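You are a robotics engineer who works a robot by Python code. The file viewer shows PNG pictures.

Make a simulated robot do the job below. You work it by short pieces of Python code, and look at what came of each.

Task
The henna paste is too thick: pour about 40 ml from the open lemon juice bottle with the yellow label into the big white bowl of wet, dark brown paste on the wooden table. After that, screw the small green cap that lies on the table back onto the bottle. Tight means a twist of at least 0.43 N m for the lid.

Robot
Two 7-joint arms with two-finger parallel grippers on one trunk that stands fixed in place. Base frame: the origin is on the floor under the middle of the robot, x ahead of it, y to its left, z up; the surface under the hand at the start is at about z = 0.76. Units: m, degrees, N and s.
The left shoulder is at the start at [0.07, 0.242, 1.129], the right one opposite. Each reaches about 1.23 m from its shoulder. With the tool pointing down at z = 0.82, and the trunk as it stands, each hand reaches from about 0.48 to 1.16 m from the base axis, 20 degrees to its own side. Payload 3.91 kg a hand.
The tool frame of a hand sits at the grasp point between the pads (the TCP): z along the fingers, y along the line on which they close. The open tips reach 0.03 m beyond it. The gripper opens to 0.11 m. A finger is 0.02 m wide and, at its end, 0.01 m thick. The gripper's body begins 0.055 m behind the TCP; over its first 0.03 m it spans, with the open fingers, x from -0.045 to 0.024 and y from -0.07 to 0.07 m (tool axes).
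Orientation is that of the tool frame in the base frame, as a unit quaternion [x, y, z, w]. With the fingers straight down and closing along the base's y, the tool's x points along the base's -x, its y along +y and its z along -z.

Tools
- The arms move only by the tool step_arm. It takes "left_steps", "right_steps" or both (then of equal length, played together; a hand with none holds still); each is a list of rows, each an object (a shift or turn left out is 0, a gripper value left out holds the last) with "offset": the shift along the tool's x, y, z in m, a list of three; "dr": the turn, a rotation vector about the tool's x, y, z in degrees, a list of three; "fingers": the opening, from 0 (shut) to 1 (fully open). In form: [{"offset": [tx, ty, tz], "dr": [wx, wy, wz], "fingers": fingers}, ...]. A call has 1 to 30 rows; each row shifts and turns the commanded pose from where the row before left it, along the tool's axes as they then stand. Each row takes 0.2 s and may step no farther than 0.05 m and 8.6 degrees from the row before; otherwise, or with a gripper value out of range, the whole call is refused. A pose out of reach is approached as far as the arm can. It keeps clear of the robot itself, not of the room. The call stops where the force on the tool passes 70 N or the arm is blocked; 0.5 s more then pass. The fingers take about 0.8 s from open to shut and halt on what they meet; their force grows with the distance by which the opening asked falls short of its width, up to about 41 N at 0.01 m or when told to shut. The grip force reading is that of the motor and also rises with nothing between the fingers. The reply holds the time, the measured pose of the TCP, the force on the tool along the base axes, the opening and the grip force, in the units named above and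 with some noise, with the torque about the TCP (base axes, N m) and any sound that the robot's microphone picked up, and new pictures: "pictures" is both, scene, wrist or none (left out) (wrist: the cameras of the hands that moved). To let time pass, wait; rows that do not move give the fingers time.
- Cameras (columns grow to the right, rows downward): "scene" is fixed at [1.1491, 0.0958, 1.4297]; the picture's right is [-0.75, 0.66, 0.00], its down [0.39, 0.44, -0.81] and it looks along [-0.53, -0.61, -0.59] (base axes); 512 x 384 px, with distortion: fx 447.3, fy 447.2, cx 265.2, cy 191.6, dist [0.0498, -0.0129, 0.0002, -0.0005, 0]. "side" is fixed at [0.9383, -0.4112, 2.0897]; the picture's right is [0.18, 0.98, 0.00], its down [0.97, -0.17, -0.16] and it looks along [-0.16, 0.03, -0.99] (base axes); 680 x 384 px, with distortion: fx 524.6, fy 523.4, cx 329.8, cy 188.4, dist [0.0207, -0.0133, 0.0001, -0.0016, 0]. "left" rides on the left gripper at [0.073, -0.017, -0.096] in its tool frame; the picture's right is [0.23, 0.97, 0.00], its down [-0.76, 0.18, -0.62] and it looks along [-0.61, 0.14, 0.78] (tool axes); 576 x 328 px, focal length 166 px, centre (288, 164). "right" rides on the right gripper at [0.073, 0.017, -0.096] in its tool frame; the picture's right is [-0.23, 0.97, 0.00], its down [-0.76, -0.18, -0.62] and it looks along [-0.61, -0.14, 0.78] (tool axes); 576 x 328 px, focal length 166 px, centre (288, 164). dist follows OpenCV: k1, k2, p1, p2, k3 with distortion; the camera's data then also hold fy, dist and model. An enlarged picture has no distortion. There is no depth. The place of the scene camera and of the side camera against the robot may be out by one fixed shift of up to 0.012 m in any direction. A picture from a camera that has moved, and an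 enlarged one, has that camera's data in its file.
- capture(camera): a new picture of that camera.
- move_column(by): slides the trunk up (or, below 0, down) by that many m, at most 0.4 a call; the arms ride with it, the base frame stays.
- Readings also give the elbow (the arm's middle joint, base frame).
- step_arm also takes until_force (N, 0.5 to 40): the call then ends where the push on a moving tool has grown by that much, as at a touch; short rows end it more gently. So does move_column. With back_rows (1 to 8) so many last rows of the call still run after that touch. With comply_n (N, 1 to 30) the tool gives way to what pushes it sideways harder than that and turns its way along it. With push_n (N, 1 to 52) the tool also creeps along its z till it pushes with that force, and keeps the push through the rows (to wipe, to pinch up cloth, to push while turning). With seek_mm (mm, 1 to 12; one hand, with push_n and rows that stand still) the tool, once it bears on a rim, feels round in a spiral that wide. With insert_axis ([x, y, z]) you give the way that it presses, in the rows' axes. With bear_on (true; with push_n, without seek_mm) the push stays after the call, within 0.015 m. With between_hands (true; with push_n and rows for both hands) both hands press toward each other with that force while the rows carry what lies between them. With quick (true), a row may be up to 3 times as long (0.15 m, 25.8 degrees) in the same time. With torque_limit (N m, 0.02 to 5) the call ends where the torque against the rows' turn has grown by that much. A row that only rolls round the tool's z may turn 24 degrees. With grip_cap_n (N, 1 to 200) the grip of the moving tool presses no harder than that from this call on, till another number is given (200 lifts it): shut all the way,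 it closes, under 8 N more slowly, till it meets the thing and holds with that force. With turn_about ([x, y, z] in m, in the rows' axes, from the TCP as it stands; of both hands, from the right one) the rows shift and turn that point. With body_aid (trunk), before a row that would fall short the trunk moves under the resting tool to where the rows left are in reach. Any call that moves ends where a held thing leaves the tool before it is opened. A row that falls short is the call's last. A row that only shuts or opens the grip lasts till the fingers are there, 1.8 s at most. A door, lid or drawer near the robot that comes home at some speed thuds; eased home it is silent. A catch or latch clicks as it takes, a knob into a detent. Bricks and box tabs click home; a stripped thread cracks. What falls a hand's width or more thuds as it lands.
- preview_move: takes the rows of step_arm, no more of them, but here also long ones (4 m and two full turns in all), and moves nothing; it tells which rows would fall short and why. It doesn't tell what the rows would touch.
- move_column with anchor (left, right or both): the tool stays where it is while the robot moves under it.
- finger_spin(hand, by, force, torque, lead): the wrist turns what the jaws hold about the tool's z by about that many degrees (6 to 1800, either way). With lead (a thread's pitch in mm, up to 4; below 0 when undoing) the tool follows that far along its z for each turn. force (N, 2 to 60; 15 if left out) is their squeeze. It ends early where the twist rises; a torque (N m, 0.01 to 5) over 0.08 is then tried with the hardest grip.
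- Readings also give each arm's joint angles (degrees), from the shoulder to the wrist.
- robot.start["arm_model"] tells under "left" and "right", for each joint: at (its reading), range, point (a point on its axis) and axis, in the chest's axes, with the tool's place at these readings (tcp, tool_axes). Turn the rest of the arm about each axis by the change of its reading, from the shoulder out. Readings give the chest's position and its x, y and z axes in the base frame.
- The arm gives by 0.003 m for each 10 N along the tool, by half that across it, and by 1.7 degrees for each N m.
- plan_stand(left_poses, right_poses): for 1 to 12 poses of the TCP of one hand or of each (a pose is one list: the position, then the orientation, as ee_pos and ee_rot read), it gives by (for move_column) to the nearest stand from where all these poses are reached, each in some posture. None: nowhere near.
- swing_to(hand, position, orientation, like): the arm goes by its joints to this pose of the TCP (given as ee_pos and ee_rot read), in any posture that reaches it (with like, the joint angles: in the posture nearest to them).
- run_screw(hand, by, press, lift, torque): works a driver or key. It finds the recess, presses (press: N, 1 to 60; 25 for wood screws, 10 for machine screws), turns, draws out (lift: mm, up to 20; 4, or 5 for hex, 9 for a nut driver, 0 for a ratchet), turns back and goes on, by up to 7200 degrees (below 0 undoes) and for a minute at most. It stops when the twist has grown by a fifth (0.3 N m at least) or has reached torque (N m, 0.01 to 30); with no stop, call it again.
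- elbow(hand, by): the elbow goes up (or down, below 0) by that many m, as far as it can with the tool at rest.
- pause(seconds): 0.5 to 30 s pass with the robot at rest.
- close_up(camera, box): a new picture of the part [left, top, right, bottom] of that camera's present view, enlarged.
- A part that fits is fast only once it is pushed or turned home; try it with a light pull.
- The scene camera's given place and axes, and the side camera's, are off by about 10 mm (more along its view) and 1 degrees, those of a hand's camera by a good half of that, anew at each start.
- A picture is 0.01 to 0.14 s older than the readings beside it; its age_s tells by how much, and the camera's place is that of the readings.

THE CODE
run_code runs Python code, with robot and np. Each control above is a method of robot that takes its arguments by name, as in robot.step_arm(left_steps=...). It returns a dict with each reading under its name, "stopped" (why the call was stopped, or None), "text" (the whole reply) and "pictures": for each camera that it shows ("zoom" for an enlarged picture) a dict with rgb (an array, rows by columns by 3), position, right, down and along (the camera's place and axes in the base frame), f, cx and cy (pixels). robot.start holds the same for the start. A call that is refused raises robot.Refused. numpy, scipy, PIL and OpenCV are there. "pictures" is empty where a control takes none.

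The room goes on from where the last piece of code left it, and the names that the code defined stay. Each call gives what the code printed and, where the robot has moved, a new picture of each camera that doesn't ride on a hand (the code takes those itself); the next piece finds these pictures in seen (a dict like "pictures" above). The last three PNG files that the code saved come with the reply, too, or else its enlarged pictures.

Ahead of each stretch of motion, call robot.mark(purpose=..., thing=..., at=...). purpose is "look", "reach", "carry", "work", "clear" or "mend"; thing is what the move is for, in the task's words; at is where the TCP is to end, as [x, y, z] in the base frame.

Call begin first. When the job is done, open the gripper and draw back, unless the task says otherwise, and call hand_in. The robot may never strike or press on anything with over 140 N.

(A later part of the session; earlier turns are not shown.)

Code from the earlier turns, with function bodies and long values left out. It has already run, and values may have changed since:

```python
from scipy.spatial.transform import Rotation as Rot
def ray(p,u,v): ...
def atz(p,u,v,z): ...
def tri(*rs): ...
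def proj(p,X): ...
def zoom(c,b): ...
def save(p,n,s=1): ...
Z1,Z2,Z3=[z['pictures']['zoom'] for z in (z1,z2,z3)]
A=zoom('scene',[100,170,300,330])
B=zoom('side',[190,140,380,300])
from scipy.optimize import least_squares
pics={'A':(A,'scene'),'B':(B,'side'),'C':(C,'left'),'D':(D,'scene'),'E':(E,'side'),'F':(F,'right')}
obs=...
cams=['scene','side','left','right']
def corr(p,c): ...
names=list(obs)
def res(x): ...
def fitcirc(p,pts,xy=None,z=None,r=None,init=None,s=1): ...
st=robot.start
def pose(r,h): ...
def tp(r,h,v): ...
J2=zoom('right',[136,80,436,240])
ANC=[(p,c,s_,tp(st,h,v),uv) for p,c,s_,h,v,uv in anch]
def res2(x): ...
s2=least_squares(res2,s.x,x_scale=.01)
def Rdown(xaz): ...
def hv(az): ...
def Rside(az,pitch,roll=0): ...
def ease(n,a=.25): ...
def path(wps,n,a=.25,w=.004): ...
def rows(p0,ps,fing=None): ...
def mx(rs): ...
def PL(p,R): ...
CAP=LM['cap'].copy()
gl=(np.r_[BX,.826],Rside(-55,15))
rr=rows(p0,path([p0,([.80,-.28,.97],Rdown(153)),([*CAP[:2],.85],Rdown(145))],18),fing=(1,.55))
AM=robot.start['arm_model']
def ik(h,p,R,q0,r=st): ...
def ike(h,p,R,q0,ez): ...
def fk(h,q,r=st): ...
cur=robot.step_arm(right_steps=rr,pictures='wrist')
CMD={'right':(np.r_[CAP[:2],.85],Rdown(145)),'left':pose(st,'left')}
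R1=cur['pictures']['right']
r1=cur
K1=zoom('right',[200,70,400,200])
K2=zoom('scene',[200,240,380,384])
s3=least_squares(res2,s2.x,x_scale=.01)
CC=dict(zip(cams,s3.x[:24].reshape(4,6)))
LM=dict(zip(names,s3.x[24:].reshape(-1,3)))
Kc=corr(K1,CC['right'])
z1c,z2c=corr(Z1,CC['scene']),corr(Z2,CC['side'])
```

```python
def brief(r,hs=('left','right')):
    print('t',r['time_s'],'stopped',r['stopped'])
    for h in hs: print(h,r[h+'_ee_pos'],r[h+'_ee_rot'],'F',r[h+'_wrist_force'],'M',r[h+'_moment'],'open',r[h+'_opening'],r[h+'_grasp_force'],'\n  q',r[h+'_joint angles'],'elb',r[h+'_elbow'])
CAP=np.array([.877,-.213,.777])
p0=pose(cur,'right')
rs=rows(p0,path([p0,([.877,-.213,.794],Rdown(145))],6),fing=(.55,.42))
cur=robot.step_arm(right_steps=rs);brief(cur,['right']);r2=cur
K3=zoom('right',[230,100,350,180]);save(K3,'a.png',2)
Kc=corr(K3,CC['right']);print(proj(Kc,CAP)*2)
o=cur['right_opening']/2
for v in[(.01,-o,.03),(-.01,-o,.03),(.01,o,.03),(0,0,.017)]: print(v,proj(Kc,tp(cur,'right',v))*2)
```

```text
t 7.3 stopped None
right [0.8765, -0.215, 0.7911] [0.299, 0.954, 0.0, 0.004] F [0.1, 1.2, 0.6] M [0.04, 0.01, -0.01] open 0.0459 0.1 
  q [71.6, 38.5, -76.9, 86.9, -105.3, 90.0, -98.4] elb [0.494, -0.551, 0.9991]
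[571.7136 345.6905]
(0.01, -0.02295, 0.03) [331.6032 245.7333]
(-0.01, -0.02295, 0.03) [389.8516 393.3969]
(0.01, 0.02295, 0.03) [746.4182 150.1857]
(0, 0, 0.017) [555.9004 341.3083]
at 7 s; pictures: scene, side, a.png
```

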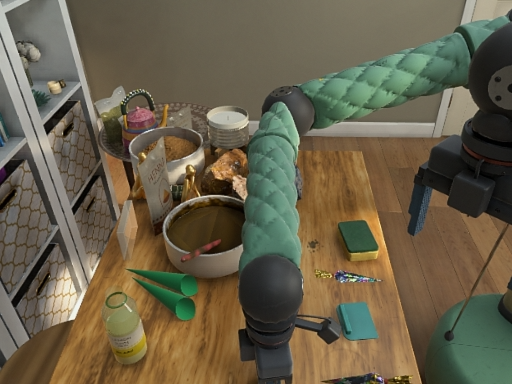

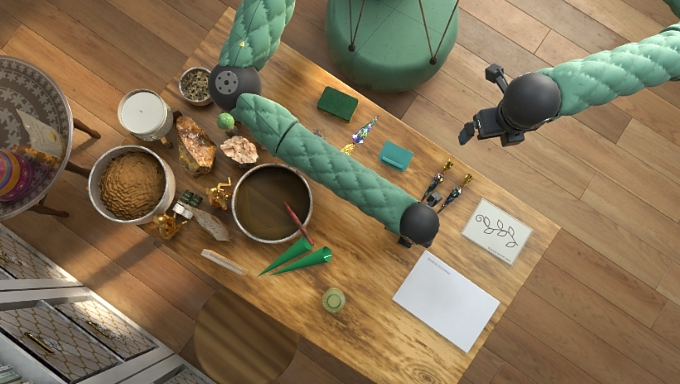

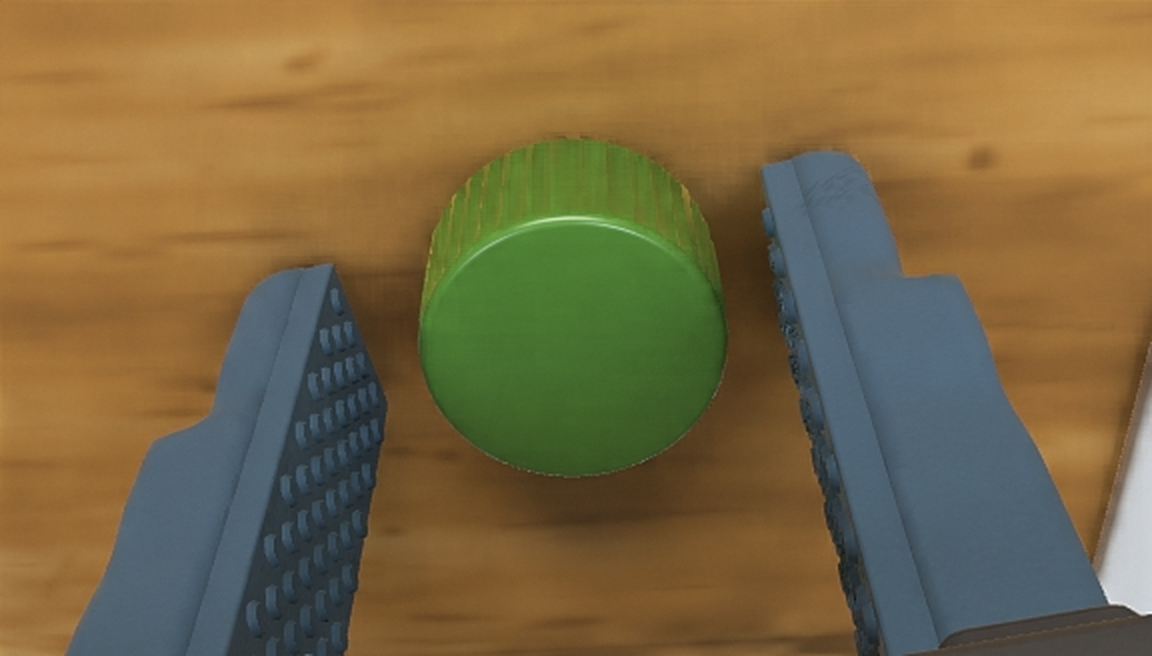

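```python
def adv(p0,rs):
    p,R=p0;p=np.array(p,float)
    for r in rs:
        p=p+R.apply(r.get('offset',[0,0,0]));R=R*Rot.from_rotvec(r.get('dr',[0,0,0]),degrees=True)
    return p,R
CMD['right']=adv(CMD['right'],rs);print(CMD['right'][0],CMD['right'][1].as_quat())
zz=robot.close_up(camera='scene',box=[240,336,304,384]);print(zz.keys())
K4=zz['pictures']['zoom'];save(K4,'a.png',2)
K5=zoom('left',[170,70,260,150]);save(K5,'b.png',2)
K6=zoom('side',[380,205,450,260]);save(K6,'c.png',1.5)
```

```text
[ 0.8782 -0.2144  0.7916] [0.3005 0.9538 0.001  0.004 ]
dict_keys(['stopped', 'text', '8.05 times; it has an f, cx and cy of its own', 'pictures'])
at 7 s; pictures: a.png, b.png, c.png
```

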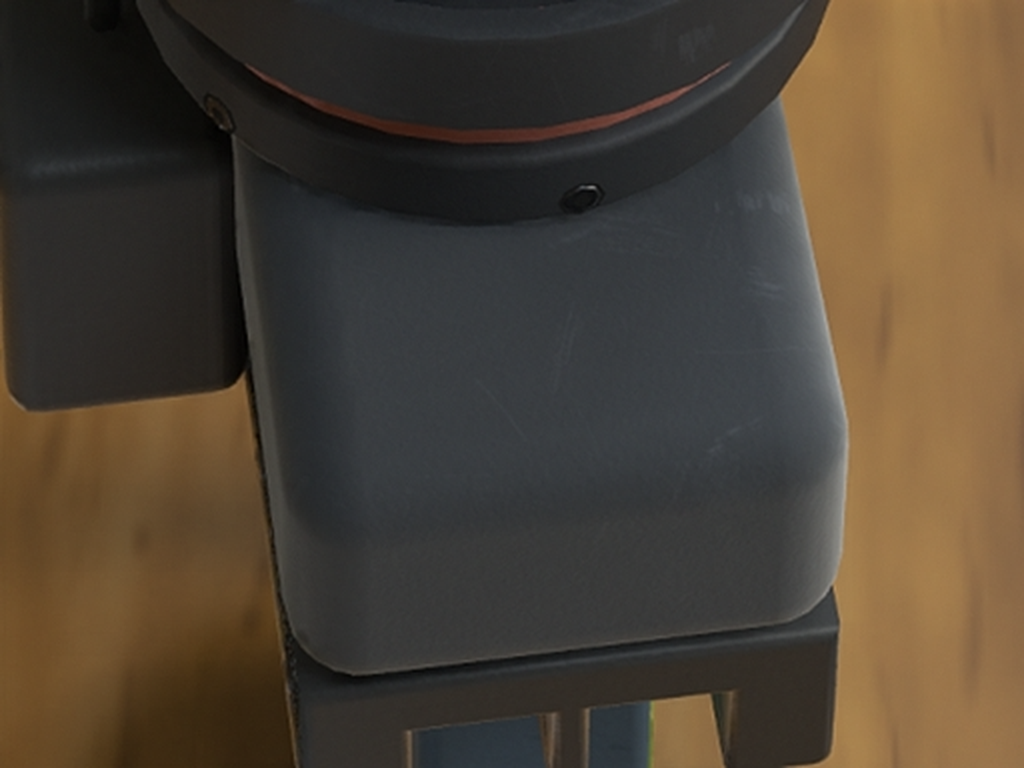

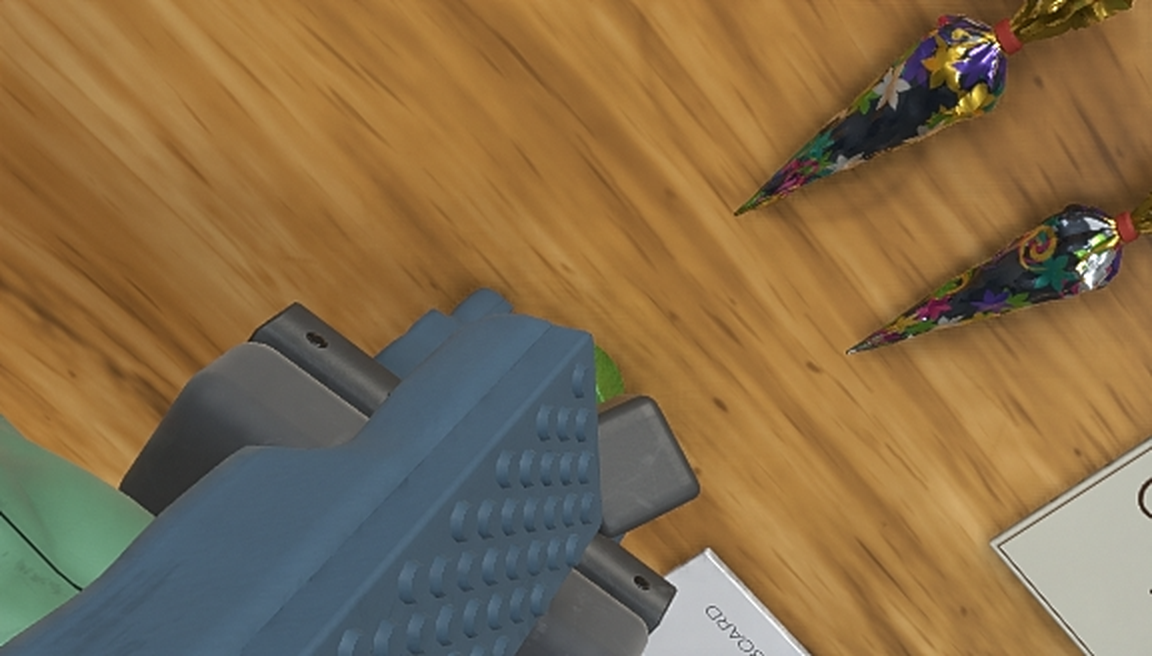

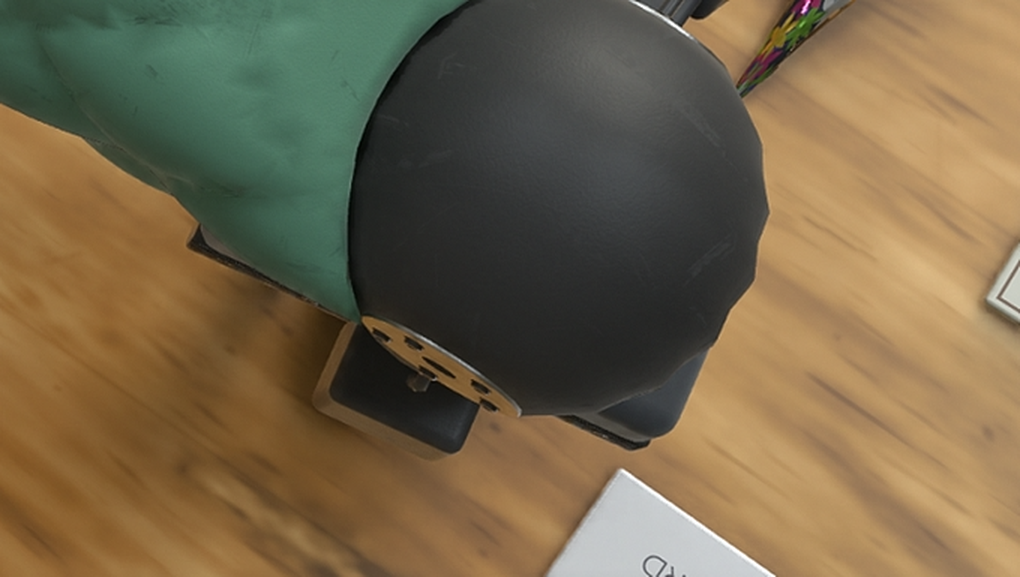

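```python
def toolcam(p,h,c):
    sg=1 if h=='right' else -1
    al=np.array([-.6058,-.1401*sg,.7832]);rt=np.array([-.2268*sg,.9739,0]);rt-=al*(rt@al)/(al@al)
    al/=np.linalg.norm(al);rt/=np.linalg.norm(rt)
    q=dict(p);q.update(position=np.array([.073,.017*sg,-.096]),right=rt,along=al,down=np.cross(al,rt));return corr(q,c)
o=.0231
ptsR=[(J2,2.5,(-.01,-.055,.03),(485,388)),(J2,2.5,(.01,-.055,.03),(441,310)),(J2,2.5,(-.01,.055,.03),(1030,277)),(J2,2.5,(.01,.055,.03),(1031,178)),
(K1,2,(.01,-.0301,.03),(338,323)),(K1,2,(-.01,-.0301,.03),(376,407)),(K1,2,(.01,.0301,.03),(681,247)),
(K3,2,(.01,-o,.03),(331,264)),(K3,2,(-.01,-o,.03),(387,406)),(K3,2,(.01,o,.03),(761,167))]
linR=[(K3,2,(.01,-o),(205,655)),(K3,2,(-.01,-o),(322,655)),(K3,2,(.01,o),(882,655)),(K1,2,(.01,-.0301),(236,636)),(K1,2,(.01,.0301),(787,543)),(J2,2.5,(.01,-.055),(268,612)),(J2,2.5,(-.01,-.055),(402,590)),(J2,2.5,(-.01,.055),(1146,467)),(J2,2.5,(.01,.055),(1237,453))]
def fitcam(h,pts,lin):
    def f(x):
        r=[];g=lambda v:np.array([v[0]+np.sign(v[0])*x[7],v[1]+np.sign(v[1])*x[6]])
        for p,s_,v,uv in pts:
            o_,d=ray(toolcam(p,h,x[:6]),uv[0]/s_,uv[1]/s_);r+=list(np.cross(np.r_[g(v),v[2]]-o_,d)/.0002)
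        for p,s_,v,uv in lin:
            o_,d=ray(toolcam(p,h,x[:6]),uv[0]/s_,uv[1]/s_);n=np.cross(d,[0,0,1]);r.append((np.r_[g(v),0]-o_)@n/np.linalg.norm(n)/.0002)
        return np.r_[r,x[:3]/.007,np.degrees(x[3:6])/.6,x[6:]/.001]
    o_=least_squares(f,np.zeros(8),x_scale=.01);print(o_.cost,o_.x[:3],np.degrees(o_.x[3:6]),o_.x[6:]);return o_.x[:6]
TC={'right':fitcam('right',ptsR,linR)}
Kt=toolcam(K3,'right',TC['right'])
top=[(419,340),(728,340),(573,477),(463,436),(683,436)]
for z in(.013,.014,.015):
    t=fitcirc(Kt,top,z=z,init=[0,0,0,.015],s=2);print(t,fitcirc(Kt,[(573,136),(500,155),(640,153)],xy=t[0][:2],r=t[0][3],init=[0,0,.03,0],s=2))
```

```text
60.77573972169742 [ 0.0021  0.0057 -0.0084] [-0.3135 -0.9608  0.2552] [ 0.0011 -0.0003]
(array([0.0023, 0.0019, 0.013 , 0.0157]), 5.977193354834701e-05) (array([0.0023, 0.0019, 0.0303, 0.0157]), 9.353481902745237e-05)
(array([0.0017, 0.0017, 0.014 , 0.0158]), 6.0273647588495466e-05) (array([0.0017, 0.0017, 0.0315, 0.0158]), 9.431999676877135e-05)
(array([0.0011, 0.0016, 0.015 , 0.016 ]), 6.0775361630967034e-05) (array([0.0011, 0.0016, 0.0326, 0.016 ]), 9.51051417401351e-05)
at 7 s; pictures: none, as the robot has not moved
```

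```python
def run(h,ps,fing=None,extra=(),**kw):
    global cur
    rs=rows(CMD[h],ps,fing)+list(extra)
    cur=robot.step_arm(**{h+'_steps':rs},**kw)
    CMD[h]=adv(CMD[h],rs)
    brief(cur,[h]);print('  cmd',CMD[h][0],CMD[h][1].as_quat());return cur
p,R=CMD['right']
tgt=(p+R.apply([.002,.0016,-.0018]),Rdown(145))
run('right',path([CMD['right'],tgt],2),fing=(.42,.36),extra=[{'fingers':0}],grip_cap_n=25)
K7=zoom('right',[230,100,350,180]);save(K7,'a.png',2)
```

```text
t 8.3 stopped None
right [0.8759, -0.2116, 0.7941] [0.3, 0.954, -0.001, -0.003] F [0.7, -0.1, -0.1] M [0.02, -0.03, 0.01] open 0.0303 22.9 
  q [71.8, 38.3, -76.8, 86.7, -104.6, 90.6, -98.4] elb [0.4963, -0.5503, 0.998]
  cmd [ 0.8775 -0.212   0.7934] [ 0.3007  0.9537 -0.     -0.    ]
at 8 s; pictures: scene, side, a.png
```

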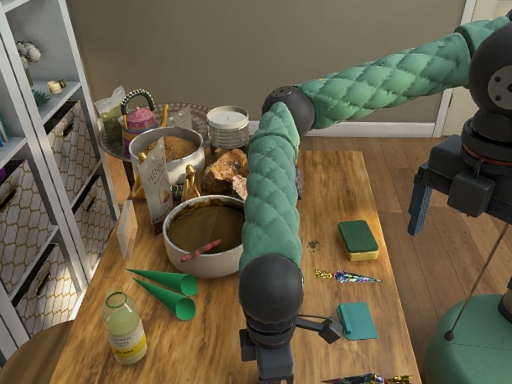

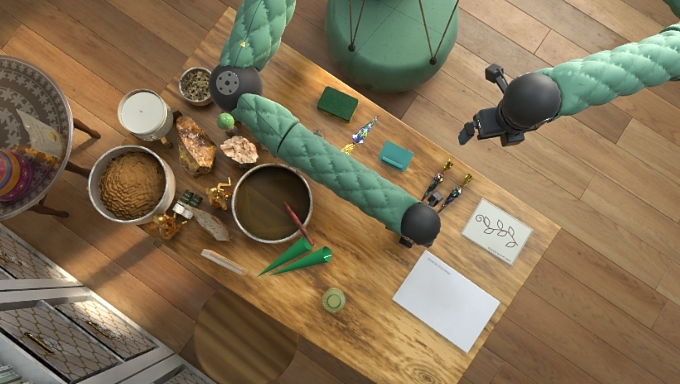

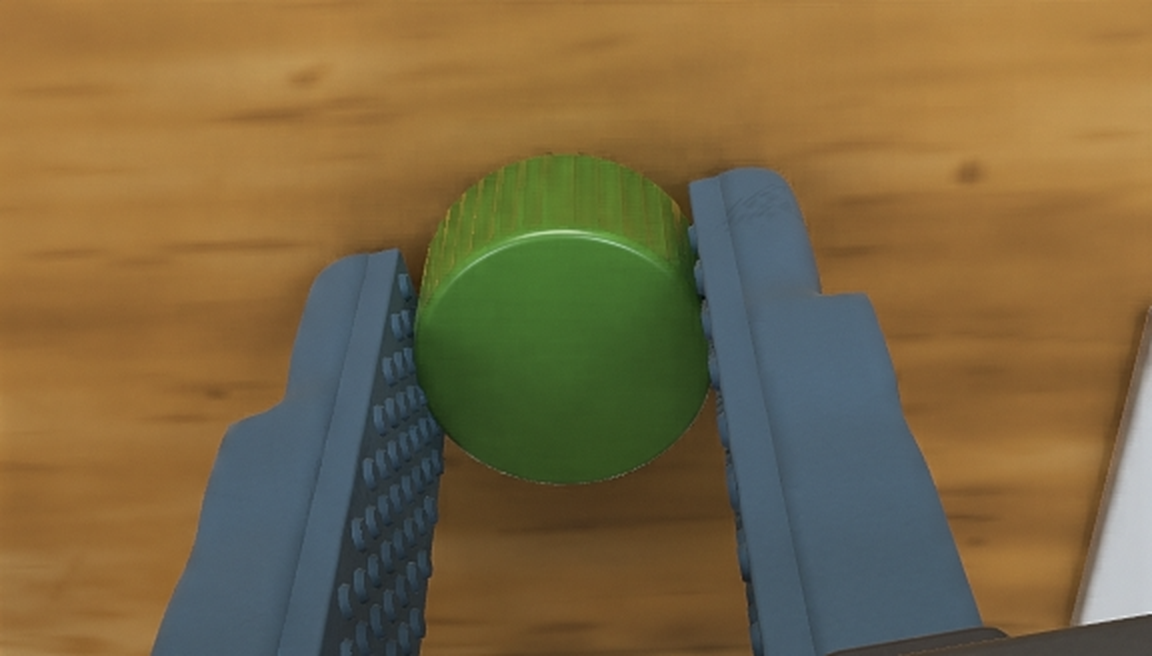

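```python
Kt=toolcam(K7,'right',TC['right'])
t=fitcirc(Kt,[(414,352),(565,485),(460,446),(672,445),(712,380)],r=.0157,init=[0,0,.016,.015],s=2);print(t,fitcirc(Kt,[(565,153),(490,174),(635,172)],xy=t[0][:2],r=t[0][3],init=[0,0,.03,0],s=2))
WAIT=(np.array([.99,-.54,1.04]),Rdown(145))
ps=path([CMD['right'],([.879,-.216,.85],Rdown(145)),([.93,-.36,1.0],Rdown(145)),WAIT],15)
print(mx(rows(CMD['right'],ps)))
robot.mark(purpose='carry',thing='small green cap',at=WAIT[0].tolist())
run('right',ps,pictures='wrist');r3=cur;R3=cur['pictures']['right'];save(R3,'a.png',2)
brief(cur,['left'])
```

```text
(array([-0.0004,  0.0003,  0.0155,  0.0157]), 9.281493646423783e-05) (array([-0.0004,  0.0003,  0.0328,  0.0157]), 8.52803653954287e-05)
(15, np.float64(0.0423), np.float64(0.0))
t 12.2 stopped None
right [0.9887, -0.5399, 1.0396] [0.3, 0.954, -0.001, -0.003] F [0.2, -0.1, -0.4] M [-0.02, 0.04, -0.02] open 0.0303 23.2 
  q [89.4, 43.1, -73.0, 54.4, -100.4, 102.9, -135.1] elb [0.4893, -0.5843, 1.1341]
  cmd [ 0.99 -0.54  1.04] [ 0.3007  0.9537  0.     -0.    ]
t 12.2 stopped None
left [0.7289, -0.0482, 1.0903] [-0.001, 1.0, 0.001, -0.001] F [-0.2, 1.0, -0.2] M [0.01, 0.03, -0.04] open 0.1099 0.0 
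  q [90.1, 22.3, -72.7, 100.4, -87.2, 106.9, -101.5] elb [0.584, 0.4148, 1.1383]
at 12 s; pictures: scene, side, a.png
```

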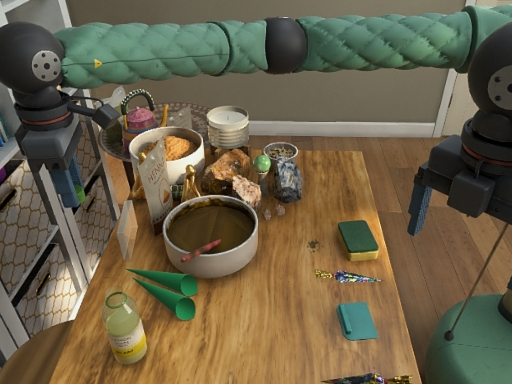

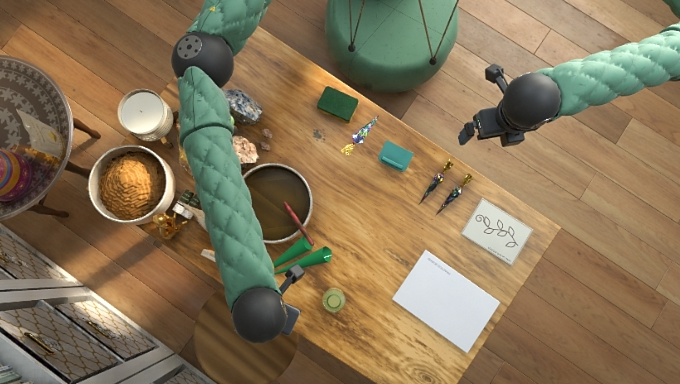

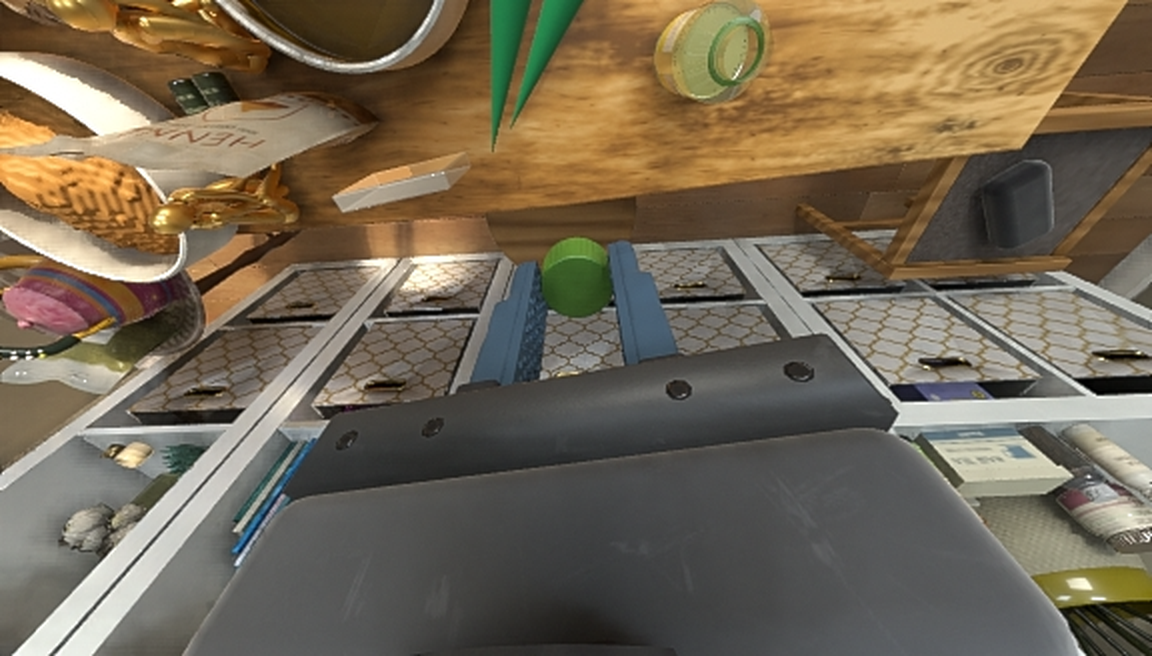

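```python
pics['R3']=(R3,'right');pics['Z1']=(Z1,'scene');pics['Z2']=(Z2,'side')
obs['cone1']['R3']=(493,152);obs['cone2']['R3']=(511,129)
obs['ring']=dict(Z1=(404,193),Z2=(666,400),R3=(736,51));names=list(obs)
s4=least_squares(res2,np.r_[s3.x,1.008,-.42,.888],x_scale=.01)
CC=dict(zip(cams,s4.x[:24].reshape(4,6)));LM=dict(zip(names,s4.x[24:].reshape(-1,3)))
print(s4.cost,[ (n,LM[n]) for n in('ring','cone1','sp0','sp1','cap')])
BX=LM['ring'][:2]
Ac,Bc=corr(A,CC['scene']),corr(B,CC['side'])
print('bowl',fitcirc(Ac,[(331,280),(380,185),(480,134),(580,120),(700,140),(789,245),(740,345),(650,395),(550,413),(400,375)],z=.833,init=[.75,-.5,0,.1],s=2),fitcirc(Bc,[(423,305),(617,112),(809,300),(617,497),(480,168),(753,168)],z=.833,init=[.75,-.5,0,.1],s=2))
AZ=-40;PT=15
gl=(np.r_[BX,.824],Rside(AZ,PT));pre=(gl[0]+gl[1].apply([0,0,-.095]),gl[1])
for ez in(1.02,1.08,1.14):
    qp,e=ike('left',*pre,np.array([80,-5,-105,64,-10,-20,-80.]),ez);print('pre',ez,qp.round(),e)
    q=qp;last=pre
    for w in[gl,(np.array([.89,-.35,.93]),Rside(AZ,PT,15)),(np.array([.79,-.435,.905]),Rside(AZ,PT,80))]:
        for p,R in path([last,w],8): q,e=ik('left',p,R,q)
        last=w;print('   ',q.round(),round(e,2),fk('left',q)[2][3])
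qp,e=ike('left',*pre,np.array([80,-5,-105,64,-10,-20,-80.]),1.1)
q0=np.array(cur['left_joint angles'])
for t in np.linspace(0,1,11):
    p,R,pts=fk('left',q0+(qp-q0)*t);print(p,pts[5],pts[3])
```

```text
47.87791385945128 [('ring', array([ 1.0077, -0.4202,  0.8877])), ('cone1', array([ 0.9227, -0.6018,  0.7618])), ('sp0', array([ 0.7526, -0.4984,  0.8042])), ('sp1', array([ 0.8713, -0.4469,  0.8622])), ('cap', array([ 0.8767, -0.2127,  0.7766]))]
bowl (array([ 0.7523, -0.5267,  0.833 ,  0.0981]), 0.000986677825527953) (array([ 0.7541, -0.5273,  0.833 ,  0.0977]), 0.0004048378818321825)
pre 1.02 [  79.   -1. -101.   68.   -0.  -30.  -89.] 1.0703660180411134e-09
    [  77.  -13. -101.   42.   -0.  -16.  -89.] 0.0 [0.5726 0.0815 1.0022]
    [  90.    1. -107.   81.    6.  -41.  -97.] 0.0 [0.6124 0.2207 1.1194]
    [ 102.  -18. -128.   81.    7.  -67. -129.] 0.0 [0.568  0.044  1.2129]
pre 1.08 [  86.   -3. -112.   68.   -3.  -30.  -72.] 4.440892098500626e-11
    [  81.  -15. -112.   42.   -4.  -16.  -72.] 0.0 [0.5766 0.0722 1.0344]
    [  99.   -2. -119.   81.    5.  -40.  -81.] 0.0 [0.606  0.1881 1.1955]
    [ 108.  -23. -135.   81.   11.  -66. -121.] 0.0 [0.5435 0.0076 1.2514]
pre 1.14 [  93.   -7. -124.   68.   -6.  -30.  -55.] 1.1102230246251565e-13
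    [  85.  -17. -124.   42.   -8.  -17.  -54.] 0.0 [0.5758 0.0557 1.0671]
    [ 107.   -8. -131.   81.    4.  -39.  -63.] 0.0 [0.5849 0.1373 1.2647]
    [ 108.  -23. -135.   81.   11.  -66. -121.] 0.0 [0.5435 0.0076 1.2514]
[ 0.717  -0.0444  1.0991] [ 0.7152 -0.0444  1.2891] [0.5847 0.4156 1.1408]
[ 0.7087 -0.1131  1.064 ] [ 0.7327 -0.076   1.2488] [0.5923 0.3913 1.1368]
[ 0.7014 -0.178   1.0377] [ 0.747  -0.1054  1.2072] [0.5986 0.3669 1.1327]
[ 0.7006 -0.2379  1.018 ] [ 0.7586 -0.1323  1.1649] [0.6038 0.3424 1.1285]
[ 0.7101 -0.2911  1.0015] [ 0.7679 -0.1564  1.1225] [0.6078 0.3179 1.1244]
[ 0.7316 -0.3359  0.9848] [ 0.7752 -0.1776  1.0805] [0.6105 0.2934 1.1202]
[ 0.7642 -0.3698  0.9648] [ 0.7809 -0.196   1.0396] [0.6122 0.2691 1.116 ]
[ 0.8054 -0.3905  0.94  ] [ 0.7856 -0.2114  1.0004] [0.6127 0.245  1.1119]
[ 0.8511 -0.3962  0.9109] [ 0.7895 -0.2243  0.9634] [0.6121 0.221  1.1078]
[ 0.8967 -0.3862  0.8794] [ 0.7931 -0.2348  0.929 ] [0.6104 0.1973 1.1039]
[ 0.9374 -0.3613  0.8486] [ 0.7968 -0.2433  0.8978] [0.6077 0.1739 1.1   ]
at 12 s; pictures: none, as the robot has not moved
```

```python
from scipy.spatial import cKDTree
BOWL=np.array([.7535,-.527,.833]);TZ=.761
def box(x,y,z,d=.006):
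    g=[np.linspace(a,b,max(2,int(abs(b-a)/d)+1)) for a,b in(x,y,z)];return np.array(np.meshgrid(*g)).reshape(3,-1).T
def sph(c,r):
    v=np.random.RandomState(0).randn(400,3);return c+r*v/np.linalg.norm(v,axis=1)[:,None]
def handpts(op,sg=-1):
    o=op/2
    return np.vstack([box((-.01,.01),(o,o+.015),(-.07,.03)),box((-.01,.01),(-o,-o-.015),(-.07,.03)),box((-.024,.024),(-.06,.06),(-.11,-.055)),box((-.046,-.024),(-.02,.02),(-.1,-.055)),sph(np.array([.081,.019*sg,-.107]),.024),sph(np.array([0,0,-.19]),.048),sph(np.array([0,0,-.135]),.04)])
def cyl(c,r,z0,z1,n=60):
    a=np.linspace(0,2*np.pi,n,endpoint=False);return np.array([[c[0]+r*np.cos(t),c[1]+r*np.sin(t),z] for t in a for z in np.linspace(z0,z1,12)])
def cone(t,m):
    return np.vstack([sph(t+(m-t)*u,.021*u) for u in np.linspace(.05,.95,14)])
OB={'bowl':cyl(BOWL,.098,TZ,.834,150),'spoon':np.vstack([sph(LM['sp0']+(LM['sp1']-LM['sp0'])*u,.006)[:60] for u in np.linspace(0,1,25)]),
'cones':np.vstack([cone(LM['cone1'],np.array([.864,-.459,.781])),cone(LM['cone2'],np.array([.898,-.417,.781]))]),
'bag':np.array([np.array([.732,-.718,0])*u+np.array([.832,-.646,0])*(1-u)+[0,0,z]+hv(126)*.02 for u in np.linspace(0,1,15) for z in np.linspace(.76,.95,20)]),
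'rocks':np.vstack([sph(np.array([.628,-.595,.785]),.048),sph(np.array([.51,-.57,.8]),.06)]),
'bottle':np.vstack([cyl(BX,.027,TZ,.87),cyl(BX,.016,.87,.907)])}
OT={k:cKDTree(v) for k,v in OB.items()}
def clear(ps,pts,skip=()):
    out={k:9 for k in OT if k not in skip};out['table']=9
    for p,R in ps:
        X=p+R.apply(pts);out['table']=min(out['table'],X[:,2].min()-TZ)
        for k in OT:
            if k not in skip: out[k]=min(out[k],OT[k].query(X)[0].min())
    return {k:round(float(v),3) for k,v in out.items()}
for P_ in([.925,-.33,.89],[.93,-.32,.90],[.92,-.31,.91]):
    mid=(np.array(P_),Rside(AZ,PT))
    qp,e=ike('left',*mid,np.array([80,-5,-105,64,-10,-20,-80.]),1.07)
    ps=[fk('left',q0+(qp-q0)*t)[:2] for t in np.linspace(0,1,21)]
    print(P_,qp.round(),clear(ps,handpts(.11)))
```

```text
[0.925, -0.33, 0.89] [  85.    3. -104.   76.    3.  -32.  -85.] {'bowl': 0.094, 'spoon': 0.044, 'cones': 0.076, 'bag': 0.208, 'rocks': 0.248, 'bottle': 0.074, 'table': 0.099}
[0.93, -0.32, 0.9] [  85.    4. -103.   76.    4.  -32.  -88.] {'bowl': 0.109, 'spoon': 0.059, 'cones': 0.089, 'bag': 0.218, 'rocks': 0.261, 'bottle': 0.075, 'table': 0.109}
[0.92, -0.31, 0.91] [  85.    6. -101.   79.    5.  -33.  -90.] {'bowl': 0.118, 'spoon': 0.071, 'cones': 0.101, 'bag': 0.228, 'rocks': 0.271, 'bottle': 0.091, 'table': 0.119}
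at 12 s; pictures: none, as the robot has not moved
```

```python
mid=(np.array([.925,-.32,.90]),Rside(AZ,PT))
qp,e=ike('left',*mid,np.array([80,-5,-105,64,-10,-20,-80.]),1.07)
robot.mark(purpose='reach',thing='lemon juice bottle',at=gl[0].tolist())
cur=robot.swing_to(hand='left',position=mid[0].tolist(),orientation=mid[1].as_quat().tolist(),like=qp.tolist());print(cur['text']);r4=cur
CMD['left']=mid;print(mid[1].as_quat())
L4=robot.capture(camera='left')['pictures']['left'];save(L4,'a.png',2)
L4z=zoom('left',[140,50,340,220]);save(L4z,'b.png',2)
for z in(.761,.888,.907): print(proj(corr(L4z,CC['left']),np.r_[BX,z])*2)
```

```text
time_s: 17.2
left_ee_pos: [0.9246, -0.319, 0.9003]
left_ee_rot: [0.745, -0.27, 0.573, 0.209]
left_wrist_force: [0.2, -0.9, -0.9]
left_moment: [-0.01, 0.01, -0.05]
left_opening: 0.1099
left_grasp_force: 0.1
left_joint angles: [85.1, 5.8, -101.9, 79.7, 3.2, -33.8, -87.7]
left_elbow: [0.6102, 0.2619, 1.0776]
right_ee_pos: [0.9885, -0.5396, 1.0397]
right_ee_rot: [0.3, 0.954, -0.001, -0.003]
right_wrist_force: [-0.1, -1.3, -0.6]
right_moment: [-0.01, 0.0, 0.0]
right_opening: 0.0303
right_grasp_force: 23.2
right_joint angles: [89.3, 43.0, -72.5, 54.7, -100.8, 103.2, -134.9]
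right_elbow: [0.4869, -0.5863, 1.1362]
trunk travel left (down, up): [-0.574, 0.366]
chest position: [0.0145, -0.005, 1.1277]
chest axes: [[0.9999, 0.0, -0.0119], [0.0, 1.0, 0.0042], [0.0119, -0.0042, 0.9999]]
[ 0.7455 -0.2713  0.572   0.2082]
[768.5038 391.1879]
[859.0834 130.1179]
[881.228   66.2924]
at 17 s; pictures: scene, side, a.png, b.png
```

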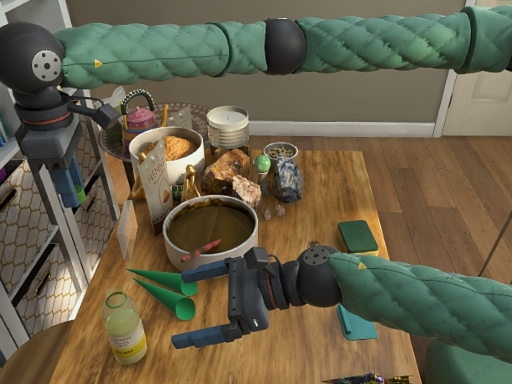

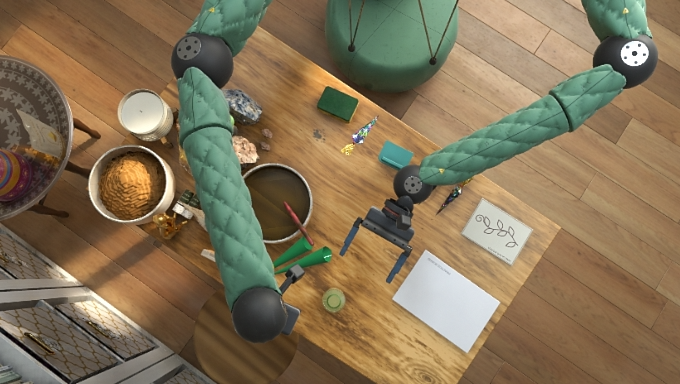

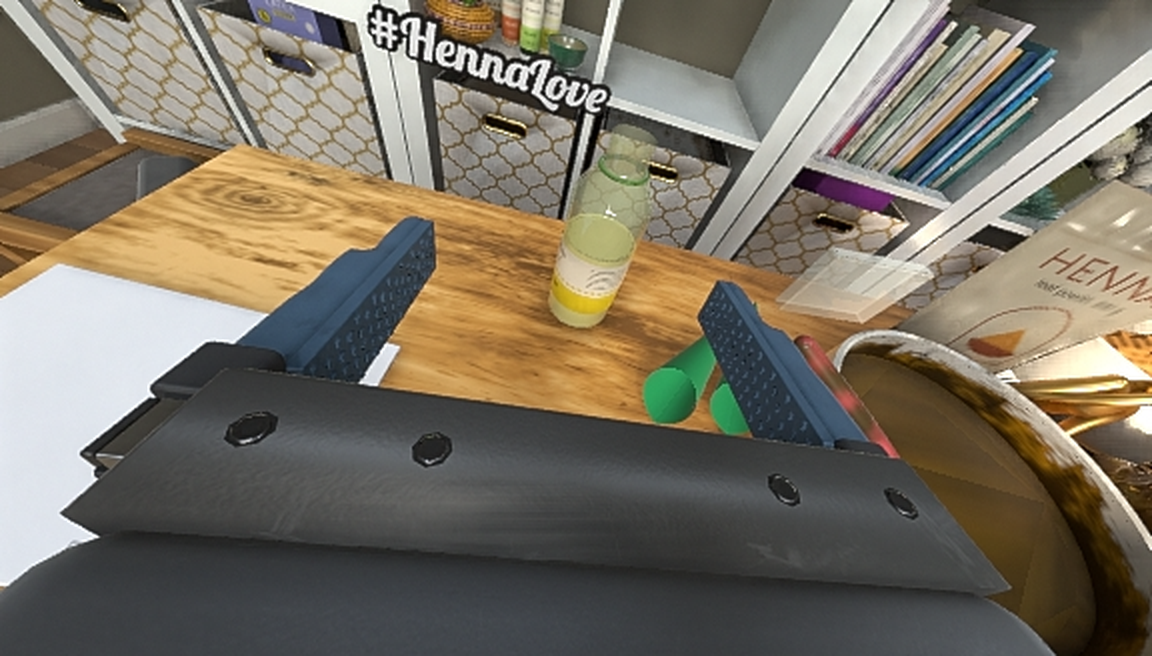

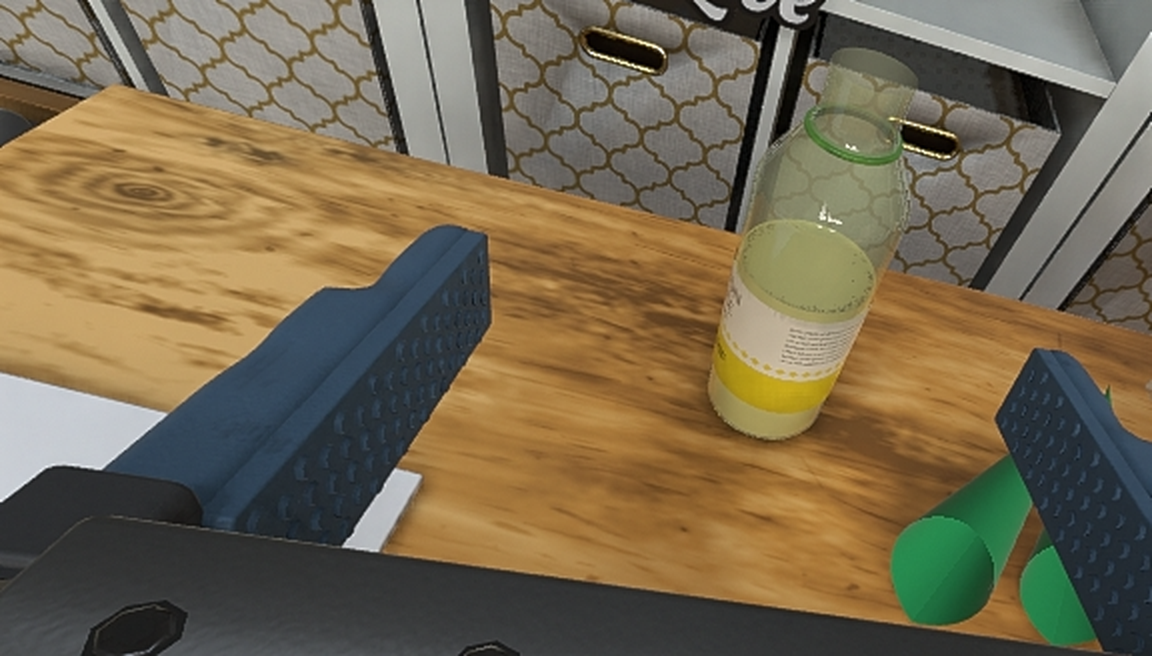

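```python
BX=np.array([1.008,-.4195]);gl=(np.r_[BX,.822],Rside(AZ,PT))
ps=path([CMD['left'],(gl[0]+gl[1].apply([.004,0,-.065]),gl[1]),gl],11)
print(mx(rows(CMD['left'],ps)),clear(ps,handpts(.09)),clear(ps,handpts(.11)))
run('left',ps,fing=(1,.75),pictures='wrist');r5=cur
L5=cur['pictures']['left'];save(L5,'a.png',2)
S5=zoom('side',[295,255,385,325]);save(S5,'b.png',1.5)
for z in(.761,.888,.907): print(proj(corr(L5,CC['left']),np.r_[BX,z])*2)
```

```text
(11, np.float64(0.0178), np.float64(0.0)) {'bowl': 0.086, 'spoon': 0.041, 'cones': 0.019, 'bag': 0.22, 'rocks': 0.274, 'bottle': 0.017, 'table': 0.031} {'bowl': 0.077, 'spoon': 0.031, 'cones': 0.019, 'bag': 0.21, 'rocks': 0.271, 'bottle': 0.02, 'table': 0.031}
t 19.8 stopped None
left [1.0074, -0.4193, 0.8226] [0.747, -0.27, 0.571, 0.208] F [0.1, -0.3, 0.8] M [-0.01, -0.01, 0.02] open 0.0824 0.0 
  q [78.2, -11.5, -101.8, 46.5, -0.3, -18.9, -86.9] elb [0.5817, 0.0966, 1.0124]
  cmd [ 1.008  -0.4195  0.822 ] [ 0.7455 -0.2713  0.572   0.2082]
[552.5543 393.7814]
[668.2879  84.6792]
[735.5778 -95.0394]
at 20 s; pictures: scene, side, a.png, b.png
```

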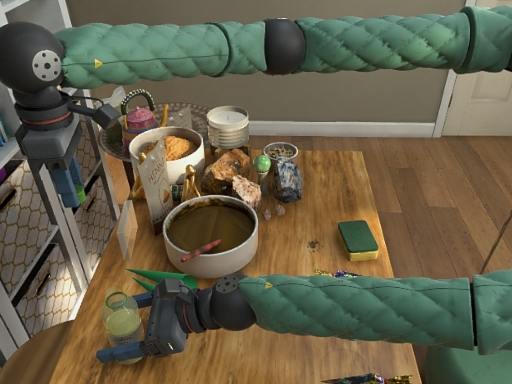

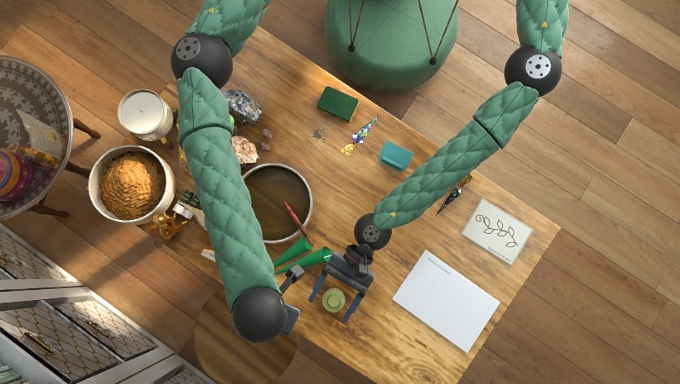

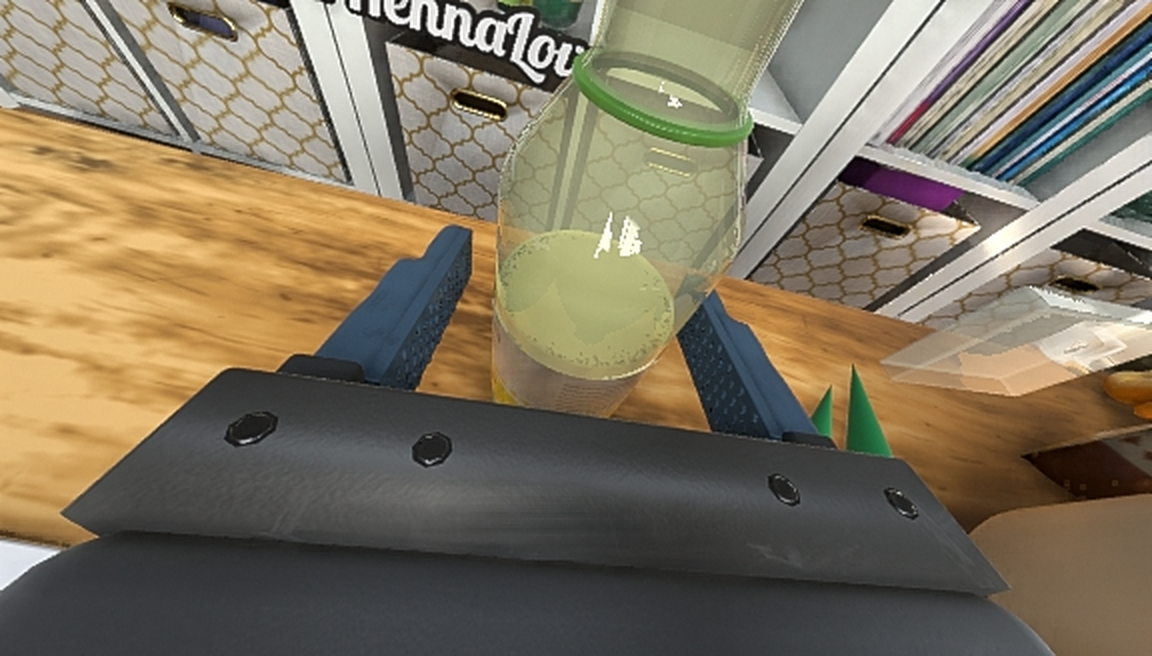

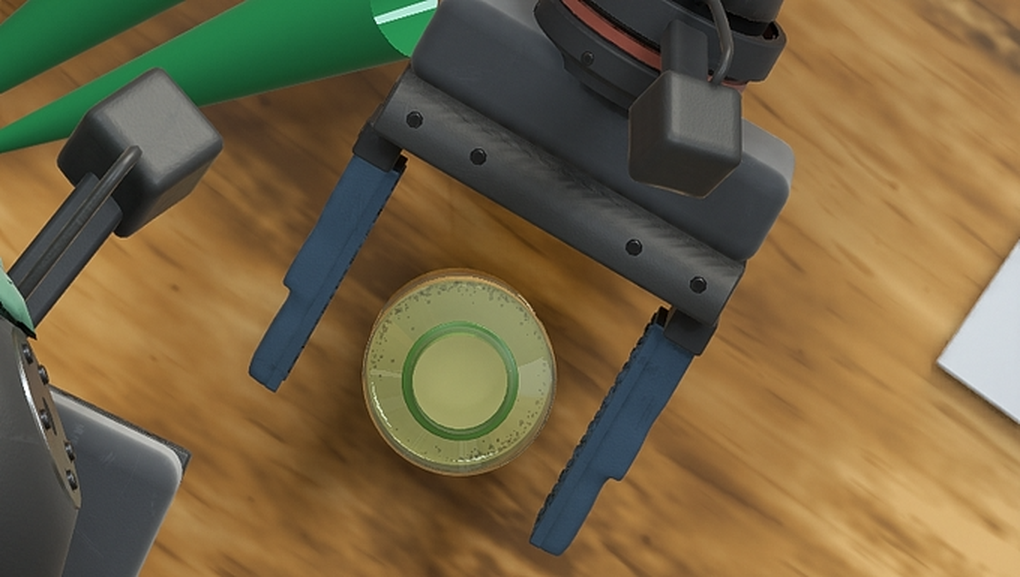

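```python
p,R=CMD['left']
run('left',[(p+R.apply([0,-.001,0]),R)],fing=(.75,.65),extra=[{'fingers':0}],grip_cap_n=25,pictures='wrist');r6=cur
HOME=CMD['left']
L6=cur['pictures']['left'];L6z=zoom('left',[200,0,400,220]);save(L6z,'a.png',2.5)
S6=zoom('side',[295,255,385,325]);save(S6,'b.png',1.5)
G6=zoom('scene',[85,280,165,370]);save(G6,'c.png',2.5)
```

```text
t 21.5 stopped None
left [1.0098, -0.4197, 0.8231] [0.746, -0.271, 0.571, 0.209] F [0.0, -0.8, 0.1] M [0.03, -0.01, 0.0] open 0.0536 24.1 
  q [78.1, -11.5, -101.6, 46.4, -0.6, -18.8, -86.9] elb [0.5817, 0.0966, 1.0124]
  cmd [ 1.0086 -0.4187  0.822 ] [ 0.7455 -0.2713  0.572   0.2082]
at 22 s; pictures: scene, side, a.png, b.png, c.png
```

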